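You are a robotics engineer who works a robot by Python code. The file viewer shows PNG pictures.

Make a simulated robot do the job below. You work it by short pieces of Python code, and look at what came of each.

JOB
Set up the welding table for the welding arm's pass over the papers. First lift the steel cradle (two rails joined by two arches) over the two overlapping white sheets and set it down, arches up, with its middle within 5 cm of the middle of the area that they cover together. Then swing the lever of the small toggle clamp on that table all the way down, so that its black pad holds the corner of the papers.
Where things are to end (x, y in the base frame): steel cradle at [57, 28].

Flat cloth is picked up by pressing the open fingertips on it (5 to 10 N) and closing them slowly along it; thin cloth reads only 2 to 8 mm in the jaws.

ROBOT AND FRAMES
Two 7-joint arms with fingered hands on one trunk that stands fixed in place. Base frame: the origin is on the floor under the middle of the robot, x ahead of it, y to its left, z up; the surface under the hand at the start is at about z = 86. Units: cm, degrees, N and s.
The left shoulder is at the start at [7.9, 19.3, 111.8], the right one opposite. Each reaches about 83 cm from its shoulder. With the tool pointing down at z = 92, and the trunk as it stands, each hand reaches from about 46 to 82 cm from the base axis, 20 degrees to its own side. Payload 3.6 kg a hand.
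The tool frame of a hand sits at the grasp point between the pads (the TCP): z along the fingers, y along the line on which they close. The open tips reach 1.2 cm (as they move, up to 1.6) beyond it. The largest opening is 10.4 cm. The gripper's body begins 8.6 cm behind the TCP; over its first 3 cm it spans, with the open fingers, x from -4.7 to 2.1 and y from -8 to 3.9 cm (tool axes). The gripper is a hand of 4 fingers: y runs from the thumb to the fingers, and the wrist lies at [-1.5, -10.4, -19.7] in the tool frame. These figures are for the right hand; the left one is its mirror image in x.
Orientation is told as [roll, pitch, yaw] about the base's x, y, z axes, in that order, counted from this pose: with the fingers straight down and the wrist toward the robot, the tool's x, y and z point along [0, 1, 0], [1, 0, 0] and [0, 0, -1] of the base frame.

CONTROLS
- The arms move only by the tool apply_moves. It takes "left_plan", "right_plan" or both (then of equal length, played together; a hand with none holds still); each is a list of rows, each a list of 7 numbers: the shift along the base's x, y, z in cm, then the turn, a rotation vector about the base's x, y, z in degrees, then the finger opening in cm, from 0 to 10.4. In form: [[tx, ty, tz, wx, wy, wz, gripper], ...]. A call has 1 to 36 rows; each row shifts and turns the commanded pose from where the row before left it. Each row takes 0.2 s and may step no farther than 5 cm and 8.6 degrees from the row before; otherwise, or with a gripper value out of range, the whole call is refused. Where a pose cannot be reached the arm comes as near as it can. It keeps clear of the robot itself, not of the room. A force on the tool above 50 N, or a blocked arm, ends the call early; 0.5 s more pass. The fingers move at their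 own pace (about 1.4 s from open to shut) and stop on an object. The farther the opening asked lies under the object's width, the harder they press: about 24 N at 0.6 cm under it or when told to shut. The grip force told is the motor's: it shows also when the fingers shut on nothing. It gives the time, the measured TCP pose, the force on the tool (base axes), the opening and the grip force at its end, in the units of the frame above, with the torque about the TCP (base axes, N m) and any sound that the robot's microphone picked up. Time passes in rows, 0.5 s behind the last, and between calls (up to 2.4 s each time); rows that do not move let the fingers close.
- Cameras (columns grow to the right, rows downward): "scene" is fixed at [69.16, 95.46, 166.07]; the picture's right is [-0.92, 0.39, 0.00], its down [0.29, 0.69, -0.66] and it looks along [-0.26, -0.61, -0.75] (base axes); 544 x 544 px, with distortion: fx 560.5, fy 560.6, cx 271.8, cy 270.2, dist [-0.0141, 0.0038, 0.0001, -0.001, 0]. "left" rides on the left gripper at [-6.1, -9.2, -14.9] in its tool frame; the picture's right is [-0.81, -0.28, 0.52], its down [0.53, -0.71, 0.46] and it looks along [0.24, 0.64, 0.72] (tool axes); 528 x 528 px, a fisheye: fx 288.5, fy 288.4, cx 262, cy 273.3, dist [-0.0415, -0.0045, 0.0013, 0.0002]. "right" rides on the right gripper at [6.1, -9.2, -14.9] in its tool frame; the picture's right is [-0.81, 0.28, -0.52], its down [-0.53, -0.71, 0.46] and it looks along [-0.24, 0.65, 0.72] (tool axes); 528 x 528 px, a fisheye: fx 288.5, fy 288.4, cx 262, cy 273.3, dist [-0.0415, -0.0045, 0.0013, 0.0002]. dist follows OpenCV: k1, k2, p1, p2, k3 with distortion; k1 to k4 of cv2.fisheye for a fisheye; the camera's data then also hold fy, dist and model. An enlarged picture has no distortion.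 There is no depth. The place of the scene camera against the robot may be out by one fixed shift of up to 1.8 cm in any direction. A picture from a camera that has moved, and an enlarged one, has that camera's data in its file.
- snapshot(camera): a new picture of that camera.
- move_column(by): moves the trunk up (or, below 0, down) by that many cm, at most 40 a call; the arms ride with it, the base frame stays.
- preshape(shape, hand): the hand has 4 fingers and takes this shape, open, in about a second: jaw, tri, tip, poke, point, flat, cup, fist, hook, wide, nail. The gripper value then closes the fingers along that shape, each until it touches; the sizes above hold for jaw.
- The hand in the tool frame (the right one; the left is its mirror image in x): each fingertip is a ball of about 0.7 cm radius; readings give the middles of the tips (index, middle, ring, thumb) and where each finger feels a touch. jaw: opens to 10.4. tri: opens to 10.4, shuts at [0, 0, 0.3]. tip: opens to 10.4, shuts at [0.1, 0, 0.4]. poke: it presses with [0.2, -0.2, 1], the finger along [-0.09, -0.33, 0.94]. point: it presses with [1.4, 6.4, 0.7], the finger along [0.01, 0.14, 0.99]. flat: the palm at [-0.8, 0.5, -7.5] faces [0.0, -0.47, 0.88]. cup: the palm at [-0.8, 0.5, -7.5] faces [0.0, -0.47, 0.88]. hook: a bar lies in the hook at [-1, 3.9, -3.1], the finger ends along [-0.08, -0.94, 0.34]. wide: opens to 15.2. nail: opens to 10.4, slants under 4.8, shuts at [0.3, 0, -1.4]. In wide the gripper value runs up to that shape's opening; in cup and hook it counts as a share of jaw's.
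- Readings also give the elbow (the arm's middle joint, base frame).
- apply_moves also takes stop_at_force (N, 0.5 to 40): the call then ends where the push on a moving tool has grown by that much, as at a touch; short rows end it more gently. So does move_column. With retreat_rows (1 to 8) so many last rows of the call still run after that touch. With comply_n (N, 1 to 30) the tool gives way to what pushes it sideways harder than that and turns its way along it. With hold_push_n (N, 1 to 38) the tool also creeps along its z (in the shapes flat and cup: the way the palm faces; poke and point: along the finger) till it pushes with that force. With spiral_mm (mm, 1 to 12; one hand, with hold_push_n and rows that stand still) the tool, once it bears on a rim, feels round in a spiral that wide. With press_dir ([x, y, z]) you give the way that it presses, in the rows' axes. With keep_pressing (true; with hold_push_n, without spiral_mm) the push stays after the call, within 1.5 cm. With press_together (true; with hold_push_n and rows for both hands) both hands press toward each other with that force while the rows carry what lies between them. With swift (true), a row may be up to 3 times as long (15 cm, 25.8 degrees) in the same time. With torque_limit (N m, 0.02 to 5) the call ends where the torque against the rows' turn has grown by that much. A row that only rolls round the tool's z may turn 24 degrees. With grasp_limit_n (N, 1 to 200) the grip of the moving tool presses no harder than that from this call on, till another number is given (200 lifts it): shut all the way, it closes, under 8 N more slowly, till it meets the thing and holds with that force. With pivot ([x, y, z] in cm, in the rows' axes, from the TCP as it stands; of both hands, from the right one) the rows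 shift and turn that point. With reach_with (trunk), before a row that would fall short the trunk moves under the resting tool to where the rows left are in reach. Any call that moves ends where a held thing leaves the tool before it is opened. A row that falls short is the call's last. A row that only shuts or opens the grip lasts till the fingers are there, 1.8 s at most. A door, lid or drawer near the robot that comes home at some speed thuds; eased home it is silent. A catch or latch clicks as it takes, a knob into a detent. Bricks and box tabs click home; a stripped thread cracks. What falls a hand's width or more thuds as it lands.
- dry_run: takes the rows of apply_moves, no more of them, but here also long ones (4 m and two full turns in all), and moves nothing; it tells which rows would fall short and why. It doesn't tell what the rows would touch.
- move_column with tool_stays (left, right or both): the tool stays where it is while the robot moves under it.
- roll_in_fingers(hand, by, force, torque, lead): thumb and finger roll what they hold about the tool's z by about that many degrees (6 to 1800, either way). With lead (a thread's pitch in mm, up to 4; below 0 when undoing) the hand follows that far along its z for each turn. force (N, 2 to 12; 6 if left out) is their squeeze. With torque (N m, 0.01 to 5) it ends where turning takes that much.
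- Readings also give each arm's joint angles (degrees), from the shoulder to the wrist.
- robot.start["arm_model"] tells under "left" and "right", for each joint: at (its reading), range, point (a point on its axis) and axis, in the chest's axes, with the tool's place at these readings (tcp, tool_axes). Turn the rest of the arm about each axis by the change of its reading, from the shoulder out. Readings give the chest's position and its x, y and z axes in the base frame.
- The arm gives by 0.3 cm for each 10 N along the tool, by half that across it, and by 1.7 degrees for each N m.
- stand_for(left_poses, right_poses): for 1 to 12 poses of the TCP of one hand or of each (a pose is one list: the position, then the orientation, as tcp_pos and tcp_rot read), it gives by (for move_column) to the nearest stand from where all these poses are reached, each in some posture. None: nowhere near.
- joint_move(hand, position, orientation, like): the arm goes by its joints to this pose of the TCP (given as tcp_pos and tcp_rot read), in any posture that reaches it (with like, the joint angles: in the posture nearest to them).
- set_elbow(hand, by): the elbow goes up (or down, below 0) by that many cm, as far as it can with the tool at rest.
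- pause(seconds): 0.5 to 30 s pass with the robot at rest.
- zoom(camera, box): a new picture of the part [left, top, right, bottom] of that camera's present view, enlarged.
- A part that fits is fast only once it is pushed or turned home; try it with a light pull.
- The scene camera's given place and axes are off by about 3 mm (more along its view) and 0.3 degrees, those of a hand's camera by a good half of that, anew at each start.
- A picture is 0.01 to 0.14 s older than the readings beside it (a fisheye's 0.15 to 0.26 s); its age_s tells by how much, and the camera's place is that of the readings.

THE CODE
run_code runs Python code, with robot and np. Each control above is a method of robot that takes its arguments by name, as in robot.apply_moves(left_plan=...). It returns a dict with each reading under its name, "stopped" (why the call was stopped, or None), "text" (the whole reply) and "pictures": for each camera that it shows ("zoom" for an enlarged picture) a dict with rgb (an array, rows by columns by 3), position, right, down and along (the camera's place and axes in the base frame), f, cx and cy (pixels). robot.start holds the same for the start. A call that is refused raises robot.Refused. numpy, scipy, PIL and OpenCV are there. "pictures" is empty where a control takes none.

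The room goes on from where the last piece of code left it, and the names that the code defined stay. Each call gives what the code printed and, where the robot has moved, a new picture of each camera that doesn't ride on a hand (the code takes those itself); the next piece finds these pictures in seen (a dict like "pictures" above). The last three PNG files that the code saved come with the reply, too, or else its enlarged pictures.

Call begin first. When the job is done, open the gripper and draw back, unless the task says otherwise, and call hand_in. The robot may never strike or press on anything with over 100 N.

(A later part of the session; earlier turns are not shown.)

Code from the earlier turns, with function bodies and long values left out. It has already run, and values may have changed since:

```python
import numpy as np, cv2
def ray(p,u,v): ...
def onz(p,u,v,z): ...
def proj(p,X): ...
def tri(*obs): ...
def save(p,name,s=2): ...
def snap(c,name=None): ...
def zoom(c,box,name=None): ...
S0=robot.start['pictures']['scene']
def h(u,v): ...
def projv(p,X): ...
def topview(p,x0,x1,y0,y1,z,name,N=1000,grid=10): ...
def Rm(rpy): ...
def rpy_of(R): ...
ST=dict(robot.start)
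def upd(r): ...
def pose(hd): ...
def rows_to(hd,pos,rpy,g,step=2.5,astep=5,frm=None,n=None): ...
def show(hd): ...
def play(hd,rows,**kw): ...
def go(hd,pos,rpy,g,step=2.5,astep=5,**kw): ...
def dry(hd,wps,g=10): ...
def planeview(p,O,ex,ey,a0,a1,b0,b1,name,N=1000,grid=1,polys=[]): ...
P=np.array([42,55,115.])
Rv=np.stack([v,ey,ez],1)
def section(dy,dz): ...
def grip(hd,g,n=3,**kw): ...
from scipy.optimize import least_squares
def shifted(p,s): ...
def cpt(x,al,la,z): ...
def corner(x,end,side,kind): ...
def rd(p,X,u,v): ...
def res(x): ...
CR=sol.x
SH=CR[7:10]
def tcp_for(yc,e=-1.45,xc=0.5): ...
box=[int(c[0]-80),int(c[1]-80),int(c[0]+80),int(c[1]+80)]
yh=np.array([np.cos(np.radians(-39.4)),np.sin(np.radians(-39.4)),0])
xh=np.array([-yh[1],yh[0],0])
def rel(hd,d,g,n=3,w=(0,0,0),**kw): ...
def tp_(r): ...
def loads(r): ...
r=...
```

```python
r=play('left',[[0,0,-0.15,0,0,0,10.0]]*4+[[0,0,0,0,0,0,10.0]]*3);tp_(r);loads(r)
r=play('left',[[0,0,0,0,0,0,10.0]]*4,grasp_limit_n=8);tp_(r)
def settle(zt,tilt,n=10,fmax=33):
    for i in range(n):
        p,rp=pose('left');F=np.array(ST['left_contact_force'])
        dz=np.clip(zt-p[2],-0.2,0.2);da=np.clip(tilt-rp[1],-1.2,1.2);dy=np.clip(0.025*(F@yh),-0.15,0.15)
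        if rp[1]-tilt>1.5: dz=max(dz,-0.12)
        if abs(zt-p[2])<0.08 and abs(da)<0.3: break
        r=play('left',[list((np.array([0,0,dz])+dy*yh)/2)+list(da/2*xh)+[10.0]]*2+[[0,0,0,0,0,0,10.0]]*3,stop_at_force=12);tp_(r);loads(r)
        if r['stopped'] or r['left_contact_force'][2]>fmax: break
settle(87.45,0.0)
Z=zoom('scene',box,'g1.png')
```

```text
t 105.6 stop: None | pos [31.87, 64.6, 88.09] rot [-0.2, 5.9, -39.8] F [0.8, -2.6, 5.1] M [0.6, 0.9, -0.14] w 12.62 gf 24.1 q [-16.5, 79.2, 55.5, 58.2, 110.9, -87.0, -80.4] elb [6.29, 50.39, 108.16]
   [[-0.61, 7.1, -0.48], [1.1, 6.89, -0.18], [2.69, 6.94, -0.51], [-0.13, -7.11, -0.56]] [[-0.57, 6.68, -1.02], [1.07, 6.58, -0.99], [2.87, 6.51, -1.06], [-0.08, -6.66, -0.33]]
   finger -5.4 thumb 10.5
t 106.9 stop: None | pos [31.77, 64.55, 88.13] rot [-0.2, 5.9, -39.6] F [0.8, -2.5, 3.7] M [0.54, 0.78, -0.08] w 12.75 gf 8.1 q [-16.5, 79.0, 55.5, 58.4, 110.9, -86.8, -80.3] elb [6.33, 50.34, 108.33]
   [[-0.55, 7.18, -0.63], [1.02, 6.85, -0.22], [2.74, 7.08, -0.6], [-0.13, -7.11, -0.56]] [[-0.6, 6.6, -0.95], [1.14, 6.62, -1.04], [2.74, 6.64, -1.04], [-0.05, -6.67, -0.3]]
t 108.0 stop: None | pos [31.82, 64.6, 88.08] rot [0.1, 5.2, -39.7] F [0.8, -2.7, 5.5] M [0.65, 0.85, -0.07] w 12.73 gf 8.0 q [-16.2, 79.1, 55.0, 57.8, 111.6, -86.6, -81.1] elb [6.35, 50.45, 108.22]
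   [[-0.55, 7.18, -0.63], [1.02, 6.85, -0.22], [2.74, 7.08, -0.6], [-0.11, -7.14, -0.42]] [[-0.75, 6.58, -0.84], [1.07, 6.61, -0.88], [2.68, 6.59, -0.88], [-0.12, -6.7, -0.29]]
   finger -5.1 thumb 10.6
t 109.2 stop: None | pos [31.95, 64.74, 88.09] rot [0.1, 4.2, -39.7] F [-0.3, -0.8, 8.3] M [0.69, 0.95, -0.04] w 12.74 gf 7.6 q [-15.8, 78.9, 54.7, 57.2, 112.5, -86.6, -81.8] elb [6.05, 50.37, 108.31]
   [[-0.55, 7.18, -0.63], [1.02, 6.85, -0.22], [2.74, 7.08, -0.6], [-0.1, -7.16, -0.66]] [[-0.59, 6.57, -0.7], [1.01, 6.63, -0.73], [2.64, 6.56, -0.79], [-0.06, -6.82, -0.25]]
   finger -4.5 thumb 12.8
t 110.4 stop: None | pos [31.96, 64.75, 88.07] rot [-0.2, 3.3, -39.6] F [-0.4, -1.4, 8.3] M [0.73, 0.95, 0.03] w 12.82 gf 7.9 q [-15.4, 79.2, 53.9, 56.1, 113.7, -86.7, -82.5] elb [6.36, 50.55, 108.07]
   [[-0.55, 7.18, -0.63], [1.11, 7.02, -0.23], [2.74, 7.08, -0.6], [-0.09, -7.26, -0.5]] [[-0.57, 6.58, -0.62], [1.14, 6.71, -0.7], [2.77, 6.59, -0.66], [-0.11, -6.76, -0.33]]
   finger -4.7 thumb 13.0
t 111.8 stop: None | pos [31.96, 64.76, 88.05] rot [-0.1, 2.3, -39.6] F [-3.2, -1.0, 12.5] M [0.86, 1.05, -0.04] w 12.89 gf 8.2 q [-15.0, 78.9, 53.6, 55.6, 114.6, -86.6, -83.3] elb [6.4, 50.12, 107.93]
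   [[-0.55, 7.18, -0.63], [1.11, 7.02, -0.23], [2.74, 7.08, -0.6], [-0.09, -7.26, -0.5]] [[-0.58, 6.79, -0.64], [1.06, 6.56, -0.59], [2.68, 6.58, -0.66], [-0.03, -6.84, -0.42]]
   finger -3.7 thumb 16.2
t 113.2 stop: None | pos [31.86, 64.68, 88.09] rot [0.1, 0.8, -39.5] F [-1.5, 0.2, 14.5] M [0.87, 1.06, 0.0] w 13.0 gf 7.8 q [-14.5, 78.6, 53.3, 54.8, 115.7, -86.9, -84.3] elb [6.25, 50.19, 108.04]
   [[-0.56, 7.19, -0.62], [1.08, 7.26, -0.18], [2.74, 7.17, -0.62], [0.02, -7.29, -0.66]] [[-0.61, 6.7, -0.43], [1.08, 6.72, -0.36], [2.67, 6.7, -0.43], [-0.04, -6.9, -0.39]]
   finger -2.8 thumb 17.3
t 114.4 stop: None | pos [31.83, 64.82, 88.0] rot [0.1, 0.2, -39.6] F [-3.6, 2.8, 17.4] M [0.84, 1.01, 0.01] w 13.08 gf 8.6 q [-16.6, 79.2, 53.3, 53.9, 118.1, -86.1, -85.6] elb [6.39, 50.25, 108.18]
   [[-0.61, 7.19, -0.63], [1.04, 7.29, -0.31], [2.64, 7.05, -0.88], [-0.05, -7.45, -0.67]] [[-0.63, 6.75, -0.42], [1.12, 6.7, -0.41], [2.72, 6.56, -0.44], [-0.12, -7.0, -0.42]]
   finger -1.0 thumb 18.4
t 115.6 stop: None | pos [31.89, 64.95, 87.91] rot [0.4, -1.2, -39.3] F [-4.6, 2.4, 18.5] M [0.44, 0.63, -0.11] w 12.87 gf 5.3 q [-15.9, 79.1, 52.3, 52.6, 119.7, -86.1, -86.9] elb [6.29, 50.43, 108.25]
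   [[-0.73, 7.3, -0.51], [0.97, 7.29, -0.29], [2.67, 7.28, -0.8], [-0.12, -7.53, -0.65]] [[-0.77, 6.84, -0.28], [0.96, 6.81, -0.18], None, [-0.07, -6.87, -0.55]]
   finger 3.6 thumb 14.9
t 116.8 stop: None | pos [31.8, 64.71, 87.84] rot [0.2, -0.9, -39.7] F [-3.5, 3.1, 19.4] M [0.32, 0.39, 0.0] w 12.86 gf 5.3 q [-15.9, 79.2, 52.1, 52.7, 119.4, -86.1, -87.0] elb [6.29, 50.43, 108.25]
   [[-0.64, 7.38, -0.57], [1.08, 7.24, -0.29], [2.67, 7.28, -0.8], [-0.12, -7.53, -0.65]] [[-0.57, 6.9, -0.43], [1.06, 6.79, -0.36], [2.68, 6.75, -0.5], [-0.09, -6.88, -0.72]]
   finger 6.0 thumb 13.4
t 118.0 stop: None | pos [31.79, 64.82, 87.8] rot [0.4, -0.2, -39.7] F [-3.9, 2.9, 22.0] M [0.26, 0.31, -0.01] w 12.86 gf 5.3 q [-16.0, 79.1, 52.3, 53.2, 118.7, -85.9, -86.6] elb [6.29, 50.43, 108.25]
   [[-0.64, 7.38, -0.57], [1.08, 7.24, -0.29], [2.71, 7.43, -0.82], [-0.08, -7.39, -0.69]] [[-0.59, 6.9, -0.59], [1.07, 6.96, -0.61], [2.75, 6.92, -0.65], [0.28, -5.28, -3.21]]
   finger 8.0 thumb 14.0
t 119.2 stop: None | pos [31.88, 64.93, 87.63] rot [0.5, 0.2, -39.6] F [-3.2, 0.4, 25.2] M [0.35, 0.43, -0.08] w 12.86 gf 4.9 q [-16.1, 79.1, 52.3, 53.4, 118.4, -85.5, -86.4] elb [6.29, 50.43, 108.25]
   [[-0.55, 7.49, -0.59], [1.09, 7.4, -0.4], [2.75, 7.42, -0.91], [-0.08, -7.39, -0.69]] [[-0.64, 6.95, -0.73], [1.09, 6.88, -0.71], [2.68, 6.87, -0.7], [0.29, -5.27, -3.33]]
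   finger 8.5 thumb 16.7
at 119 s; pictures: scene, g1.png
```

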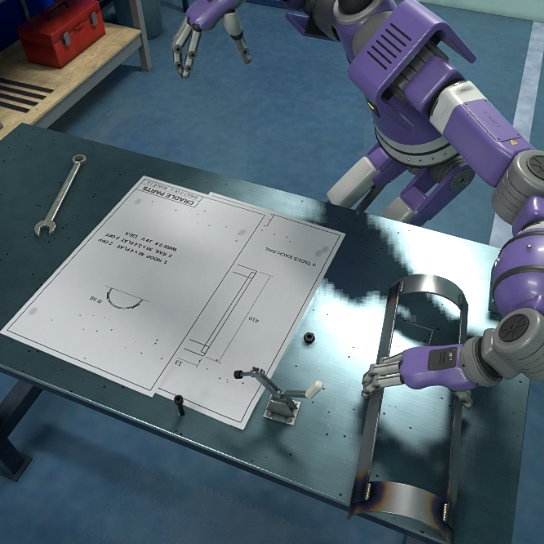

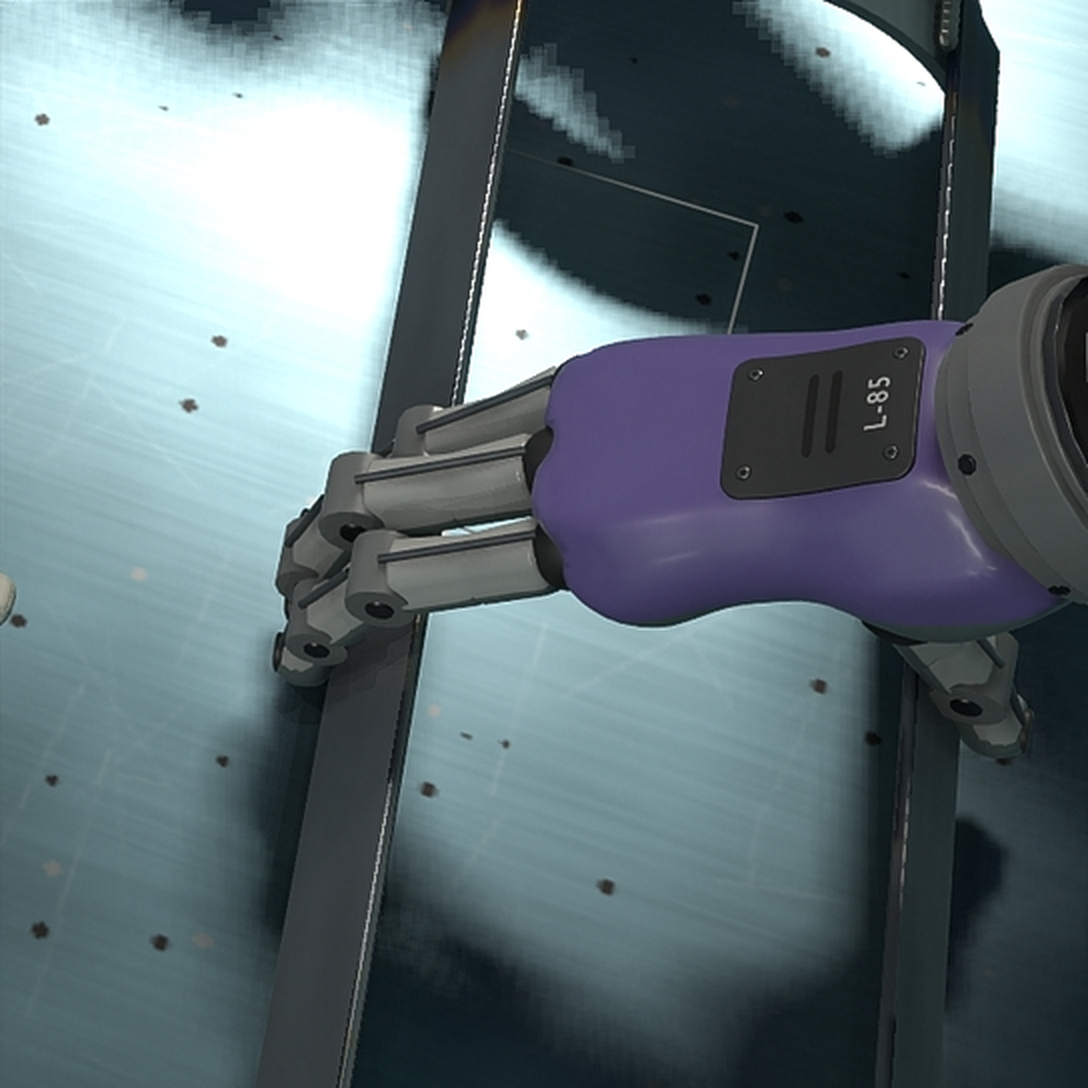

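```python
for i in range(3):
    F=np.array(ST['left_contact_force'])
    r=play('left',[list((np.array([0,0,-0.18])+0.02*(F@yh)*yh)/2)+list(-0.15*xh)+[10.0]]*2+[[0,0,0,0,0,0,10.0]]*3,stop_at_force=10);tp_(r);loads(r)
    if r['stopped'] or r['left_contact_force'][2]>31: break
r=play('left',[[0,0,0.05,0,0,0,10.0]]*2+[[0,0,0,0,0,0,10.0]]*4,grasp_limit_n=200);tp_(r);loads(r)
for i in range(9):
    F=np.array(ST['left_contact_force'])
    r=play('left',[list((np.array([0,0,0.25])+0.015*(F@yh)*yh)/2)+[0,0,0,10.0]]*2+[[0,0,0,0,0,0,10.0]]*3);tp_(r);loads(r)
    if r['left_tcp_pos'][2]>88.2: break
Z=zoom('scene',box,'g1.png')
```

```text
t 120.4 stop: None | pos [31.72, 64.97, 87.71] rot [0.6, 0.1, -39.6] F [-2.0, -0.2, 26.0] M [0.35, 0.29, -0.08] w 12.87 gf 5.1 q [-16.0, 79.1, 52.0, 53.1, 118.6, -85.4, -86.7] elb [6.29, 50.43, 108.25]
   [[-0.62, 7.49, -0.73], [1.09, 7.4, -0.4], [2.79, 7.42, -0.87], [-0.12, -7.43, -0.57]] [[-0.59, 7.04, -0.8], [1.1, 7.11, -0.84], [2.74, 6.98, -0.9], [0.21, -5.21, -3.37]]
   finger 9.7 thumb 16.3
t 121.6 stop: None | pos [31.6, 64.9, 87.55] rot [0.5, -0.3, -39.7] F [-0.5, -0.3, 27.6] M [0.35, 0.34, -0.02] w 12.88 gf 4.8 q [-15.8, 79.3, 51.4, 52.4, 119.3, -85.6, -87.4] elb [6.18, 50.27, 108.11]
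   [[-0.64, 7.61, -0.74], [1.09, 7.4, -0.4], [2.79, 7.42, -0.87], [-0.12, -7.43, -0.57]] [[-0.59, 7.01, -0.86], [1.08, 7.04, -0.84], [2.66, 6.99, -0.85], [0.25, -5.16, -3.34]]
   finger 10.2 thumb 17.4
t 122.8 stop: None | pos [31.6, 64.89, 87.52] rot [0.4, -0.4, -39.5] F [-5.3, 1.5, 31.8] M [0.46, 0.48, -0.11] w 12.88 gf 5.6 q [-15.7, 79.3, 51.0, 52.3, 119.5, -85.4, -87.4] elb [6.18, 50.27, 108.11]
   [[-0.64, 7.61, -0.74], [1.09, 7.4, -0.4], [2.79, 7.42, -0.87], [-0.15, -7.39, -0.66]] [[-0.6, 6.91, -0.82], [1.08, 7.01, -0.75], [2.78, 6.96, -0.8], [0.22, -5.15, -3.48]]
   finger 11.0 thumb 20.8
t 124.1 stop: None | pos [31.64, 64.95, 87.37] rot [0.8, -0.4, -39.3] F [-3.6, -2.6, 28.9] M [0.6, 0.36, 0.12] w 13.2 gf 5.8 q [-15.7, 78.8, 51.6, 52.9, 118.9, -85.2, -87.1] elb [6.33, 50.22, 107.98]
   [[-0.63, 7.63, -0.8], [1.16, 7.55, -0.43], [2.77, 7.58, -0.89], [-0.1, -7.44, -0.7]] [[-0.7, 7.01, -0.93], [1.04, 7.09, -0.83], [2.75, 6.99, -0.93], [0.31, -5.09, -3.51]]
   finger 9.6 thumb 19.3
t 125.2 stop: None | pos [31.62, 64.93, 87.38] rot [0.7, -0.4, -39.2] F [-2.9, -2.1, 24.7] M [0.55, 0.36, 0.13] w 13.2 gf 5.3 q [-15.7, 78.7, 51.9, 53.0, 118.8, -85.3, -86.9] elb [6.26, 50.22, 108.12]
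   [[-0.63, 7.63, -0.8], [1.16, 7.55, -0.43], [2.77, 7.58, -0.89], [-0.1, -7.44, -0.7]] [[-0.53, 7.04, -0.93], [1.08, 7.12, -0.84], [2.79, 6.96, -0.76], [0.29, -5.13, -3.51]]
   finger 7.7 thumb 17.0
t 126.3 stop: None | pos [31.64, 64.96, 87.41] rot [0.5, -0.5, -39.3] F [0.0, -3.6, 20.7] M [0.39, 0.29, 0.05] w 13.18 gf 7.1 q [-15.5, 78.9, 51.6, 52.7, 119.0, -85.6, -87.1] elb [6.38, 50.08, 108.11]
   [[-0.63, 7.63, -0.8], [1.16, 7.55, -0.43], [2.77, 7.58, -0.89], [-0.11, -7.51, -0.78]] [[-0.71, 7.09, -0.86], [1.11, 7.01, -0.8], [2.74, 6.98, -0.82], [0.34, -5.21, -3.57]]
   finger 6.9 thumb 13.8
t 127.8 stop: None | pos [31.59, 64.93, 87.41] rot [0.3, -0.6, -39.2] F [0.9, -1.9, 16.8] M [0.39, 0.35, 0.03] w 13.13 gf 13.2 q [-15.6, 78.7, 52.0, 52.9, 118.7, -85.8, -86.8] elb [6.29, 50.09, 107.96]
   [[-0.63, 7.63, -0.8], [1.16, 7.55, -0.43], [2.81, 7.55, -0.95], [-0.11, -7.35, -0.65]] [[-0.65, 7.15, -0.75], [1.13, 7.11, -0.79], [2.81, 7.13, -0.82], [0.28, -5.12, -3.51]]
   finger 4.6 thumb 12.2
t 129.3 stop: None | pos [31.58, 64.98, 87.5] rot [0.1, -0.5, -39.3] F [0.7, -3.8, 11.3] M [0.32, 0.31, 0.07] w 13.14 gf 24.1 q [-15.4, 78.8, 51.9, 52.7, 118.8, -86.1, -86.8] elb [6.41, 50.42, 108.2]
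   [[-0.64, 7.51, -0.75], [1.16, 7.55, -0.43], [2.73, 7.44, -1.03], [-0.07, -7.37, -0.69]] [[-0.53, 7.08, -0.82], [1.2, 7.13, -0.82], [2.64, 7.08, -0.53], [0.3, -5.07, -3.42]]
   finger 2.4 thumb 8.9
t 130.4 stop: None | pos [31.56, 64.96, 87.54] rot [0.0, -0.4, -39.3] F [1.6, -3.3, 5.4] M [0.33, 0.3, 0.0] w 13.11 gf 23.9 q [-15.4, 78.7, 52.2, 52.8, 118.5, -86.3, -86.5] elb [6.41, 50.42, 108.2]
   [[-0.64, 7.51, -0.75], [1.11, 7.41, -0.39], [2.87, 7.5, -1.06], [-0.07, -7.31, -0.58]] [[-0.56, 7.19, -0.65], [1.12, 6.99, -0.71], [2.76, 7.1, -0.72], [0.35, -5.08, -3.39]]
   finger -0.5 thumb 5.9
t 131.7 stop: None | pos [31.78, 64.94, 87.67] rot [-0.1, -0.6, -39.3] F [3.5, -2.3, 2.9] M [0.26, 0.29, 0.06] w 13.06 gf 24.5 q [-15.3, 78.6, 52.3, 52.9, 118.4, -86.4, -86.4] elb [6.57, 49.98, 107.94]
   [[-0.64, 7.51, -0.75], [1.09, 7.5, -0.46], [2.87, 7.5, -1.06], [-0.1, -7.33, -0.61]] [[-0.6, 7.03, -0.72], [1.12, 7.11, -0.69], [2.78, 7.06, -0.75], [0.26, -5.09, -3.46]]
   finger -1.4 thumb 4.3
t 132.8 stop: None | pos [31.76, 64.95, 87.69] rot [-0.2, -0.7, -39.2] F [2.8, -2.2, -2.9] M [0.19, 0.18, 0.02] w 13.01 gf 24.1 q [-15.3, 78.5, 52.5, 53.0, 118.2, -86.6, -86.2] elb [6.34, 50.33, 107.93]
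   [[-0.64, 7.51, -0.75], [1.1, 7.46, -0.29], [2.77, 7.41, -0.87], [0.03, -7.22, -0.7]] [[-0.56, 7.08, -0.76], [1.15, 6.93, -0.68], [2.82, 7.02, -0.68], [0.03, -6.71, -0.82]]
   finger -3.4 thumb 0.5
t 133.9 stop: None | pos [31.56, 64.85, 87.71] rot [-0.2, -0.7, -39.4] F [1.7, 0.5, -6.3] M [0.15, 0.17, -0.05] w 13.0 gf 24.6 q [-15.3, 78.2, 53.1, 53.4, 117.8, -87.0, -86.0] elb [6.05, 50.44, 107.72]
   [[-0.62, 7.4, -0.75], [1.1, 7.46, -0.29], [2.77, 7.41, -0.87], [0.03, -7.22, -0.7]] [[-0.64, 6.98, -0.69], [1.07, 7.11, -0.63], [2.84, 7.02, -0.67], [0.05, -6.75, -0.82]]
   finger -4.8 thumb -1.5
t 135.0 stop: None | pos [31.6, 64.87, 87.82] rot [-0.2, -0.7, -39.4] F [0.0, -0.4, -7.7] M [0.13, 0.23, -0.06] w 12.99 gf 24.0 q [-15.2, 78.5, 53.2, 53.2, 117.7, -87.2, -85.8] elb [6.36, 50.31, 108.23]
   [[-0.63, 7.26, -0.63], [1.09, 7.29, -0.26], [2.81, 7.23, -0.83], [0.0, -7.21, -0.66]] [[-0.59, 6.91, -0.55], [1.06, 6.91, -0.58], [2.75, 6.89, -0.6], [-0.15, -6.83, -0.5]]
   finger -5.8 thumb -1.9
at 135 s; pictures: scene, g1.png
```

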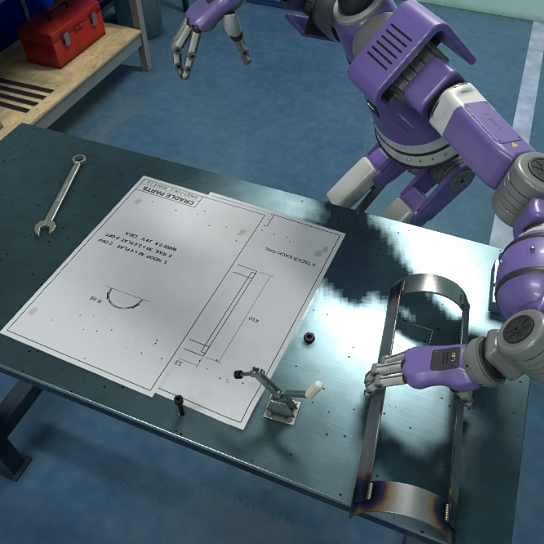

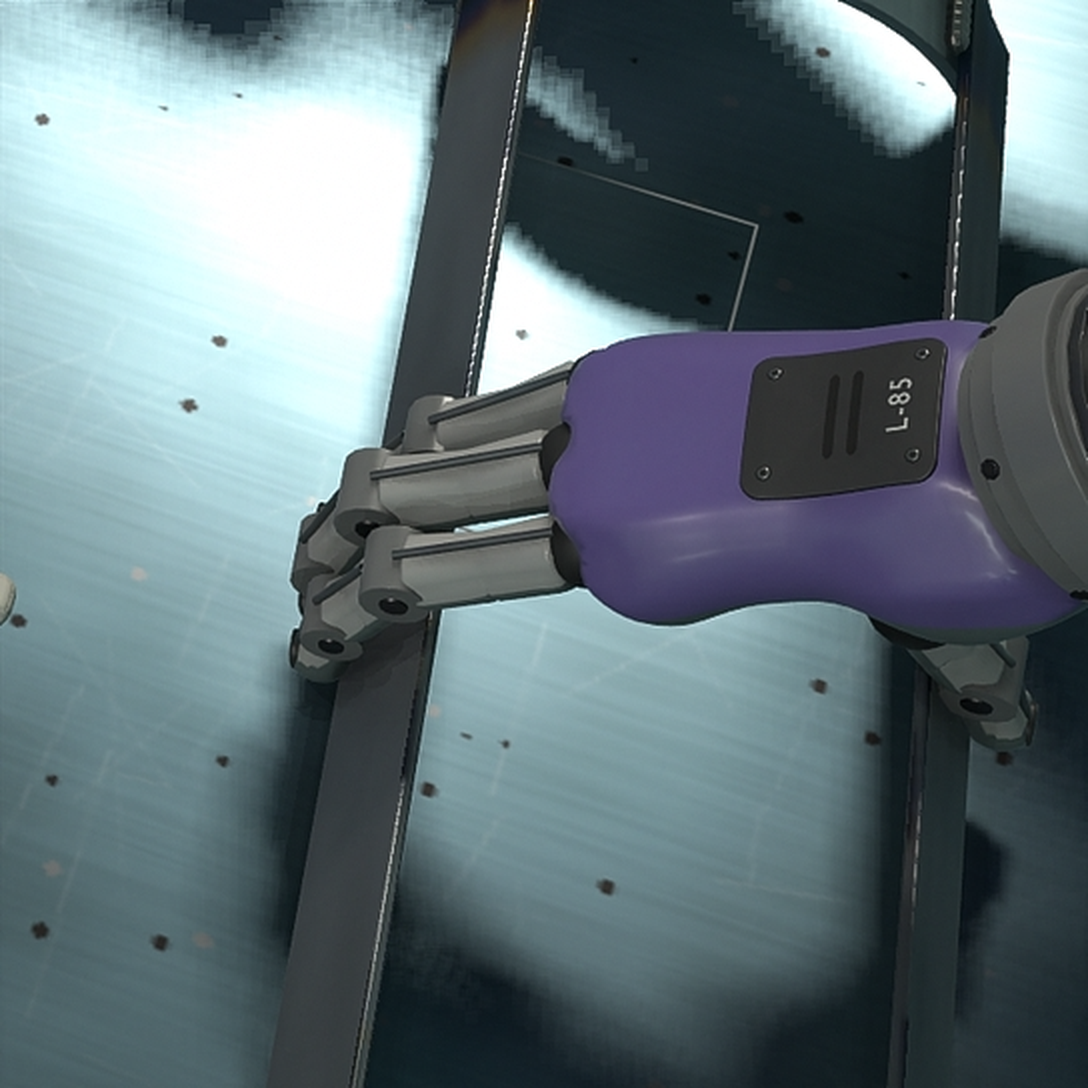

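```python
r=play('left',[[0,0,-0.12,0,0,0,10.0]]*4+[[0,0,0,0,0,0,10.0]]*2);tp_(r)
r=rel('left',[0,0,0.2],15.2,n=7)
r=rel('left',[0,0,6],15.2,n=10,stop_at_force=6)
r=rel('left',[0,0,12],15.2,n=6)
upd(robot.preshape(shape='jaw',hand='left'))
go('left',P,rpy_of(Rv),10.4)
def sideview(name,polys):
    p,rp=pose('left');R=Rm(rp);c=proj(S0,p-4*R[:,2])
    Z=shifted(zoom('scene',[int(c[0]-95),int(c[1]-95),int(c[0]+95),int(c[1]+95)]),SH)
    planeview(Z,p,-R[:,1],-R[:,2],-12,12,-3,14,name,polys=polys)
for g in(10.4,8,6):
    grip('left',g,n=6);sideview('pv%d.png'%g,section(-0.5,-1.4))
```

```text
t 136.4 stop: None | pos [31.57, 64.9, 87.83] rot [-0.3, 0.0, -39.4] F [0.9, -1.6, 2.6] M [0.46, 0.48, -0.06] w 13.0 gf 24.0 q [-15.3, 78.7, 52.8, 53.4, 117.4, -86.8, -85.7] elb [6.55, 50.31, 108.09]
   [[-0.63, 7.26, -0.63], [1.14, 7.17, -0.26], [2.81, 7.23, -0.83], [0.0, -7.21, -0.66]] [[-0.55, 6.85, -0.6], [1.08, 6.88, -0.61], [2.77, 6.9, -0.63], [-0.09, -6.86, -0.62]]
t 139.1 stop: None | pos [31.61, 64.94, 87.93] rot [-0.3, -1.1, -39.3] F [-1.0, 3.0, 0.8] M [-0.03, -0.01, -0.03] w 15.23 gf 0.0 q [-14.8, 78.5, 52.7, 52.8, 118.3, -87.2, -86.2] elb [6.19, 50.25, 107.79]
  tips [[-0.63, 8.33, -1.36], [1.12, 8.35, -1.41], [2.84, 8.28, -1.7], [-0.06, -8.42, -1.61]] touch [None, None, None, [0.28, -5.25, -3.13]]
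t 142.0 stop: None | pos [31.54, 64.96, 93.92] rot [-0.2, -1.1, -39.3] F [0.2, -0.1, 0.7] M [-0.01, 0.02, -0.01] w 15.23 gf 0.1 q [-13.0, 79.5, 64.3, 53.8, 110.5, -96.2, -79.9] elb [6.52, 50.27, 109.02]
  tips [[-0.63, 8.33, -1.36], [1.12, 8.35, -1.41], [2.84, 8.28, -1.7], [0.05, -8.36, -1.55]] touch None
t 143.7 stop: None | pos [31.45, 65.0, 105.98] rot [-0.2, -1.2, -39.3] F [1.2, 0.0, 0.1] M [0.02, 0.01, 0.0] w 15.23 gf 0.0 q [-4.8, 89.8, 76.0, 45.0, 101.2, -112.0, -73.9] elb [10.24, 50.35, 114.01]
  tips [[-0.63, 8.33, -1.36], [1.12, 8.35, -1.41], [2.84, 8.28, -1.7], [0.05, -8.36, -1.55]] touch None
t 147.0 stop: None | pos [41.95, 54.87, 115.1] rot [43.3, 0.0, -32.1] F [0.0, 0.8, 0.4] M [0.01, -0.01, -0.02] w 10.24 gf 0.0 q [-1.2, 78.9, 78.6, 107.7, 78.7, -83.7, -43.6] elb [6.7, 50.5, 109.45]
t 148.4 stop: None | pos [41.95, 54.86, 115.12] rot [43.3, -0.1, -32.2] F [0.6, -0.4, -0.6] M [-0.03, -0.01, 0.02] w 10.24 gf 0.1 q [-1.2, 79.0, 78.6, 107.7, 78.7, -83.7, -43.6] elb [6.7, 50.5, 109.45]
[[-0.56, 5.83, 0.36], [1.09, 5.85, 0.39], [2.79, 6.01, 0.01], [0.03, -5.92, 0.19]]
t 150.2 stop: None | pos [41.95, 54.86, 115.11] rot [43.3, -0.1, -32.2] F [0.1, 0.0, 0.0] M [0.03, 0.02, -0.04] w 8.08 gf 0.1 q [-1.2, 78.9, 78.6, 107.7, 78.7, -83.7, -43.6] elb [6.7, 50.5, 109.45]
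[[-0.59, 4.7, 0.38], [1.13, 4.67, 0.44], [2.8, 4.81, -0.02], [-0.01, -4.77, 0.27]]
t 152.2 stop: None | pos [41.95, 54.86, 115.12] rot [43.3, -0.1, -32.2] F [0.6, -0.1, 0.6] M [-0.02, -0.03, 0.0] w 5.93 gf 0.0 q [-1.2, 78.9, 78.6, 107.7, 78.7, -83.7, -43.6] elb [6.7, 50.5, 109.45]
[[-0.57, 3.7, 0.44], [1.08, 3.72, 0.46], [2.88, 3.81, 0.04], [0.01, -3.63, 0.27]]
at 152 s; pictures: scene, pv10.png, pv8.png, pv6.png
```

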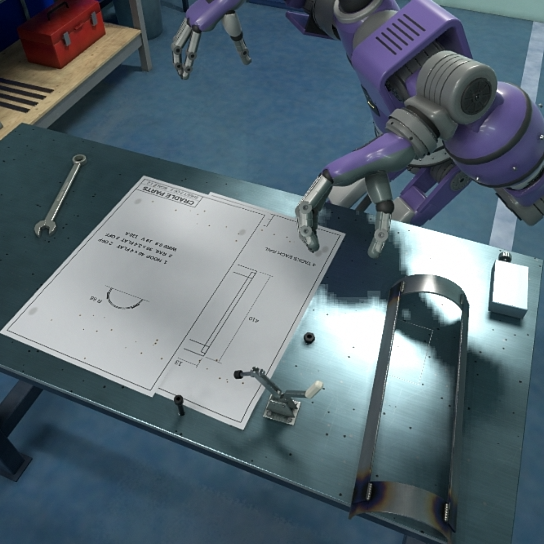

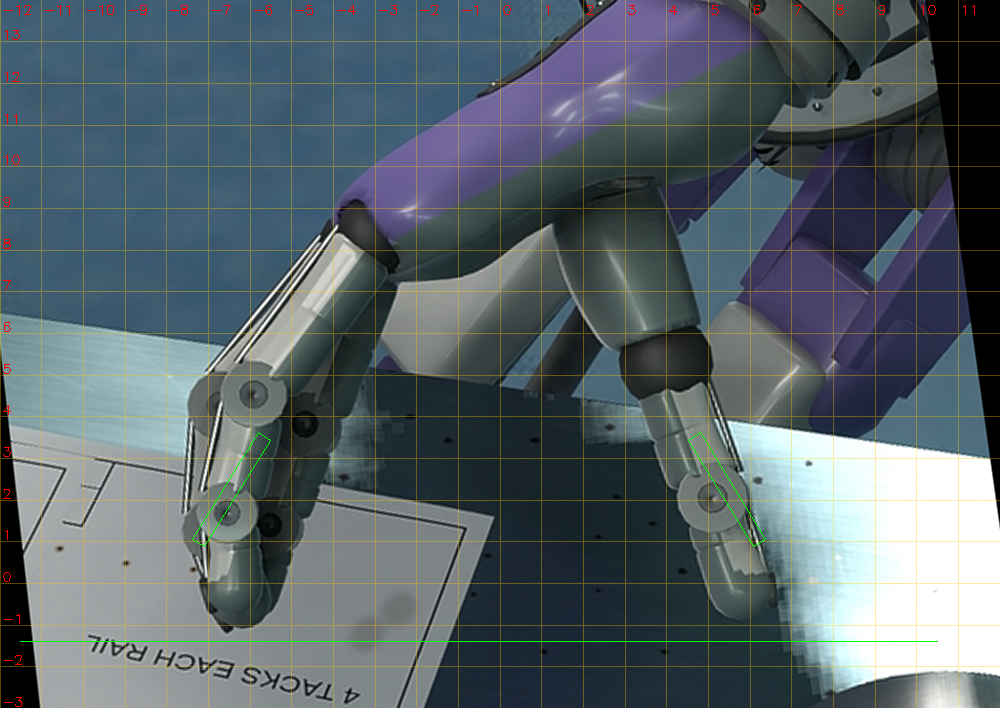

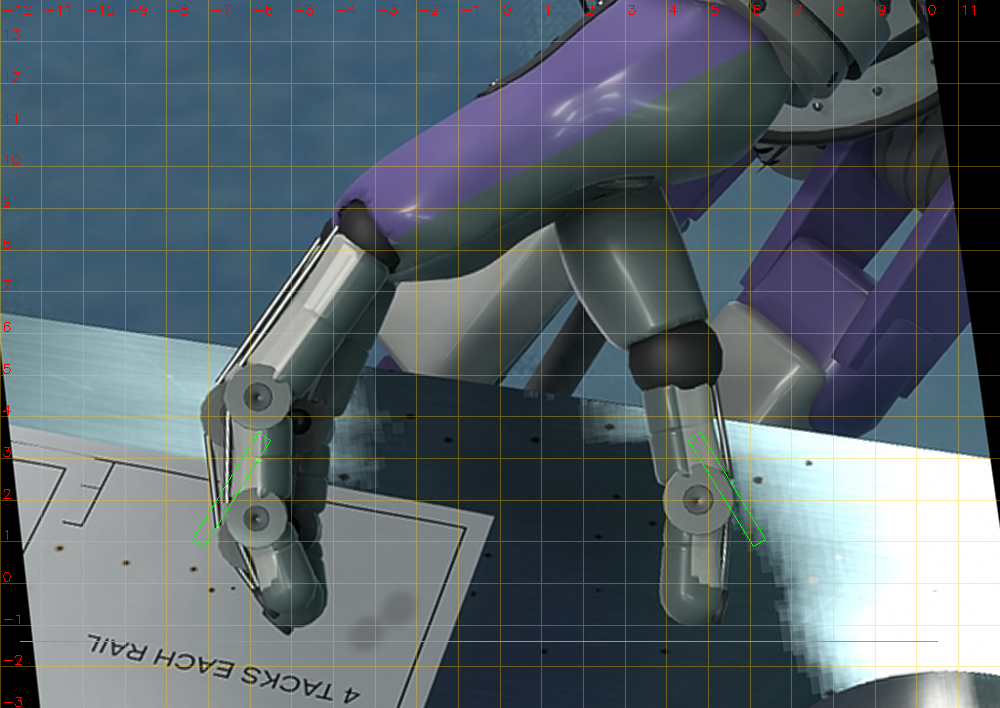

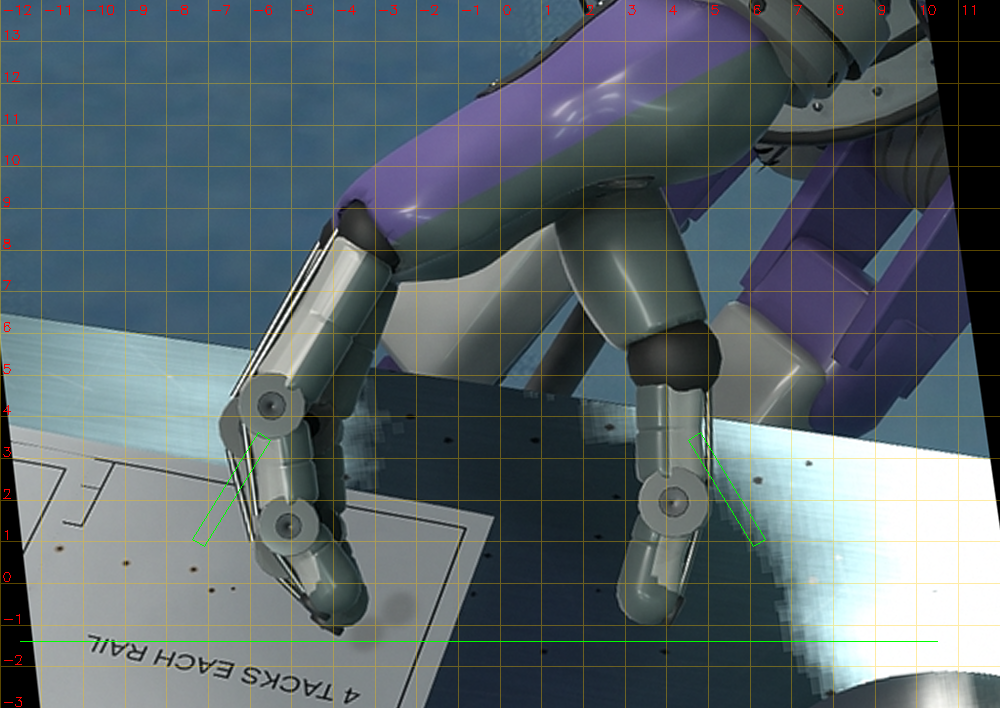

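```python
grip('left',0.5,n=8);sideview('pv1.png',[])
upd(robot.preshape(shape='hook',hand='left'));print(ST['left_fingertips'],ST['left_gripper_width']);sideview('pv2.png',[])
grip('left',0.0,n=8);sideview('pv3.png',[])
```

```text
t 155.0 stop: None | pos [41.95, 54.86, 115.12] rot [43.3, -0.1, -32.2] F [0.0, -0.1, -0.2] M [-0.01, -0.02, 0.0] w 0.38 gf 0.0 q [-1.2, 78.9, 78.6, 107.7, 78.7, -83.7, -43.6] elb [6.7, 50.5, 109.45]
[[-0.58, 1.01, 0.42], [1.1, 0.89, 0.38], [2.81, 1.08, -0.01], [-0.03, -0.97, 0.32]]
[[-0.82, 3.51, -1.49], [0.98, 3.93, -0.85], [2.76, 3.19, -1.5], [-4.77, 5.06, -4.39]] 4.0
t 159.9 stop: None | pos [41.95, 54.86, 115.12] rot [43.3, -0.1, -32.2] F [0.0, 0.3, -0.2] M [0.0, 0.0, -0.02] w 0.0 gf 23.8 q [-1.2, 78.9, 78.6, 107.7, 78.7, -83.7, -43.6] elb [6.7, 50.5, 109.45]
[[-0.86, 0.23, -5.98], [1.08, 0.17, -5.97], [2.69, -0.05, -6.15], [-3.92, 5.27, -4.33]]
at 160 s; pictures: scene, pv1.png, pv2.png, pv3.png
```

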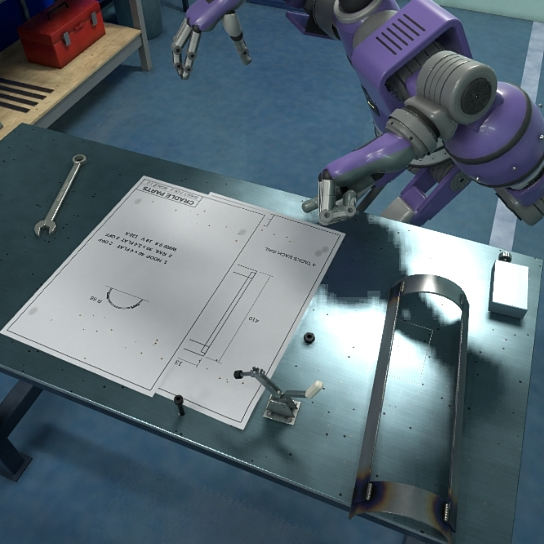

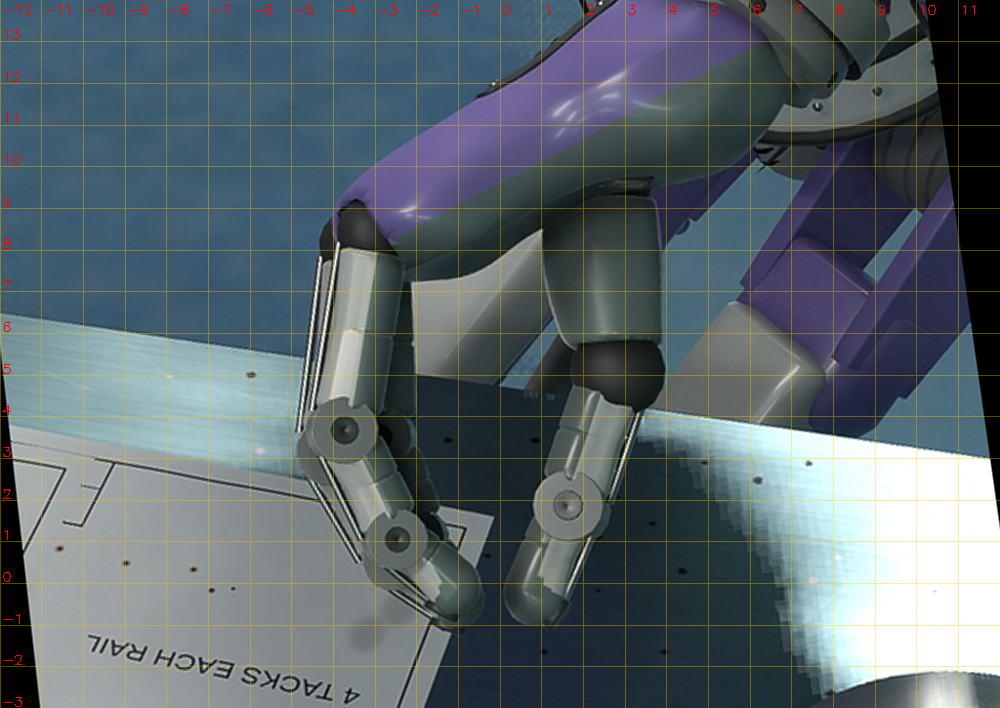

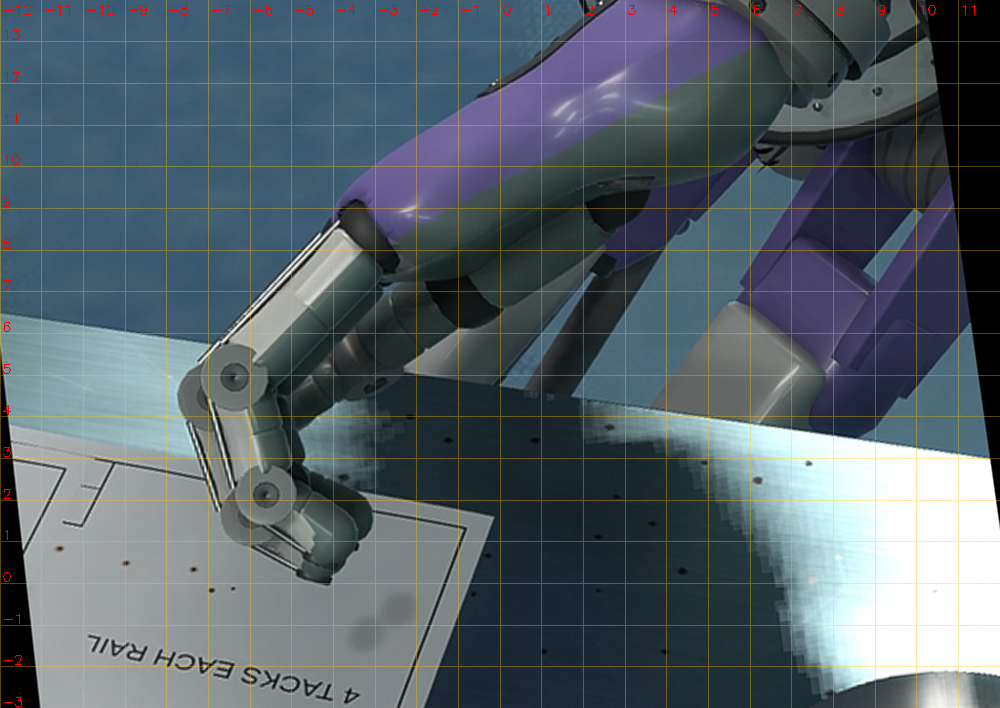

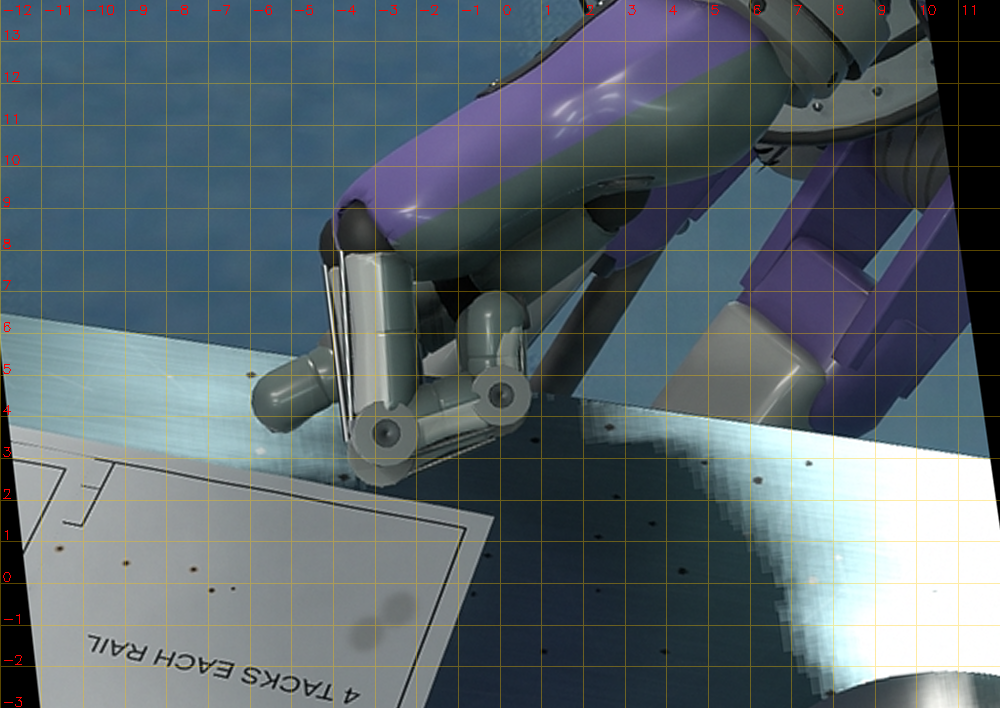

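```python
upd(robot.preshape(shape='jaw',hand='left'));print(ST['left_fingertips'],ST['left_gripper_width'])
Z2b=zoom('scene',[365,245,495,375],'z2.png')
Z3b=zoom('scene',[335,420,459,544],'z3.png')
```

```text
[[-0.53, 5.47, 0.37], [1.13, 5.49, 0.4], [2.63, 5.07, 0.24], [-0.6, -5.33, 0.41]] 9.69
at 161 s; pictures: scene, z2.png, z3.png
```

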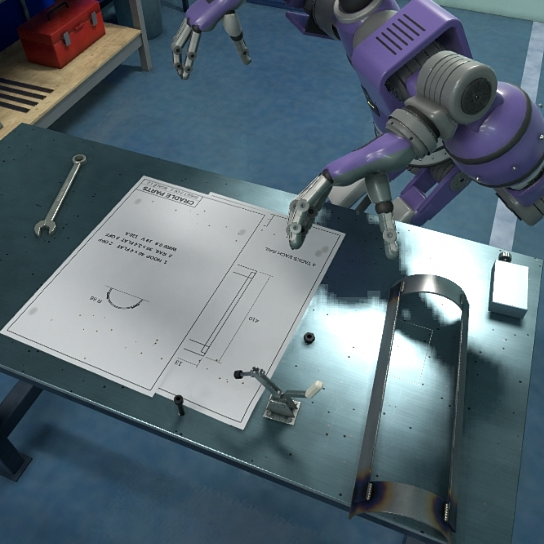

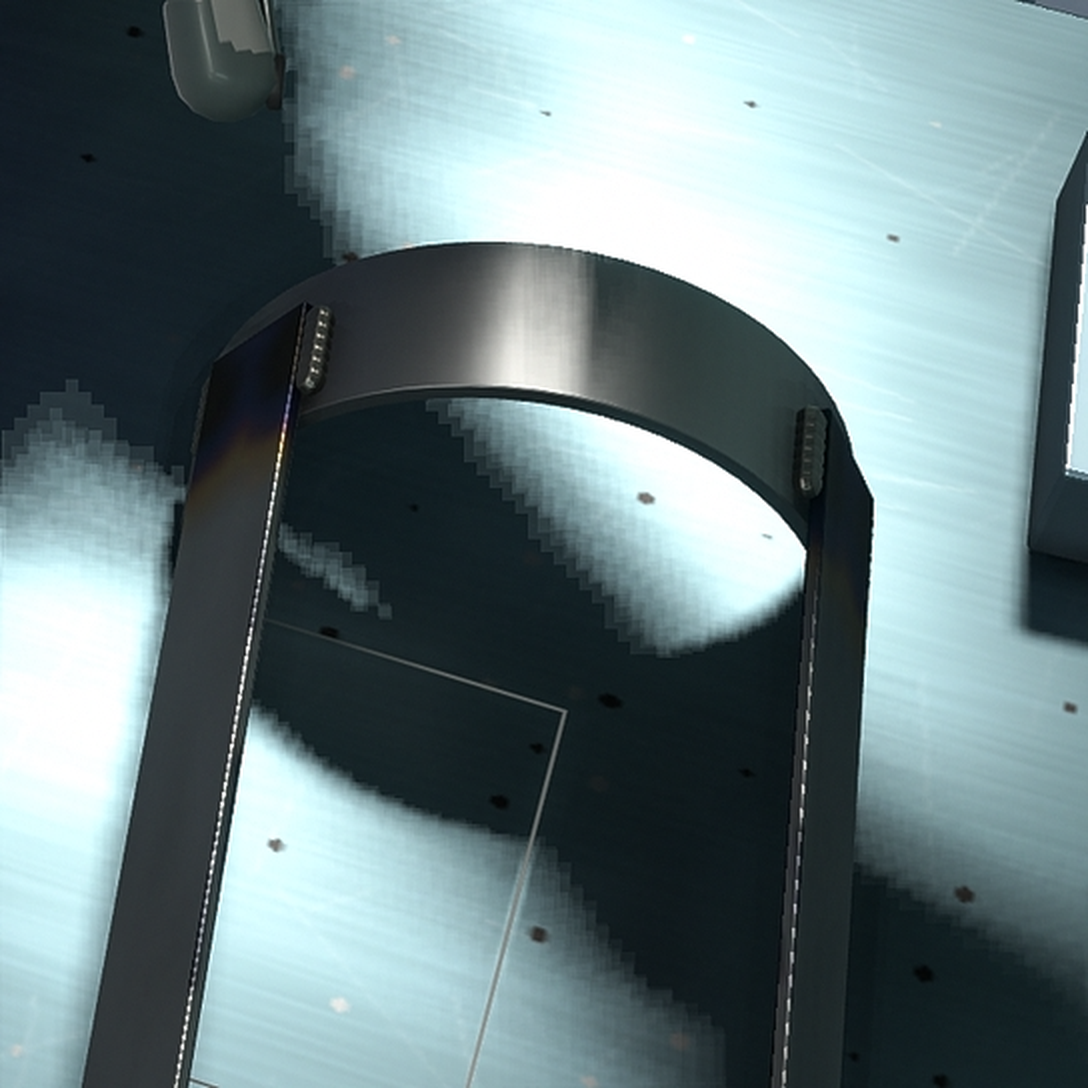

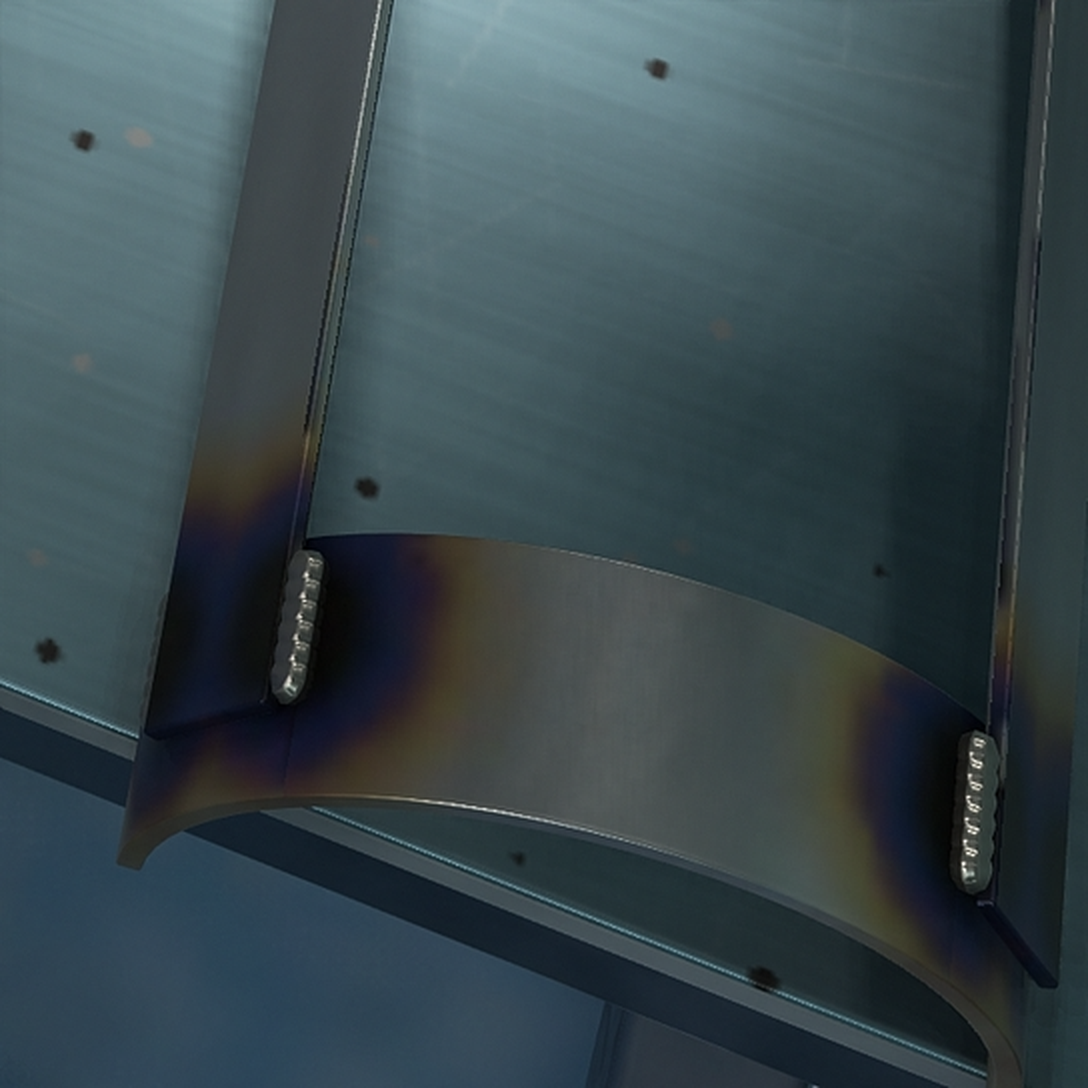

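```python
def fitc(obs):
    def f(y):
        x=CR.copy();x[:3]=y
        return np.concatenate([rd(shifted(p,SH),corner(x,e,s,k),u,v) for p,e,s,k,u,v in obs])
    s=least_squares(f,CR[:3]);x=CR.copy();x[:3]=s.x;print(s.x.round(2),np.abs(s.fun).max().round(2));return x
C1=fitc([(Z2b,-1,1,'up',305,303),(Z2b,-1,1,'low',213,362),(Z2b,-1,-1,'up',829,411),(Z2b,-1,-1,'low',874,499),(Z3b,1,1,'up',264,703),(Z3b,1,1,'low',146,735),(Z3b,1,1,'foot',117,863),(Z3b,1,-1,'up',992,902),(Z3b,1,-1,'low',1057,986)])
yaw=C1[2]-90
yh=np.array([np.cos(np.radians(yaw)),np.sin(np.radians(yaw)),0]);xh=np.array([-yh[1],yh[0],0])
Acorn=np.array([C1[0],C1[1],88.42])+6.87*yh
GP=[0,-14,yaw];G=Acorn-Rm(GP)@np.array([0.15,0.37,0.9]);print(Acorn,G)
T=np.array([57,28,0])+6.3*np.array([.707,-.707,0])
for pit in(-14,-40,-60):
  dry('left',[(G+[0,0,10],GP),(G,GP),(G+[0,0,8],[0,pit,yaw]),(G+[0,0,22],[0,pit,yaw]),([48,42,112],[0,pit,-42]),(T+[0,0,112],[0,pit,-45]),(T+[0,0,96],[0,pit,-45]),(T+[0,0,89.3],[0,-14,-45])])
```

```text
[31.8  65.1  51.52] 0.06
[37.18036054 60.8298764  88.42      ] [36.63554939 61.0713486  89.20375505]
every row is in reach
left fingertips at the last pose, as now bent (base frame): [[65.2, 19.1, 90.3], [66.5, 20.2, 90.2], [67.6, 21.3, 90.5], [57.5, 27.5, 87.6]]
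every row is in reach
left fingertips at the last pose, as now bent (base frame): [[65.2, 19.1, 90.3], [66.5, 20.2, 90.2], [67.6, 21.3, 90.5], [57.5, 27.5, 87.6]]
every row is in reach
left fingertips at the last pose, as now bent (base frame): [[65.2, 19.1, 90.3], [66.5, 20.2, 90.2], [67.6, 21.3, 90.5], [57.5, 27.5, 87.6]]
at 161 s; pictures: scene
```

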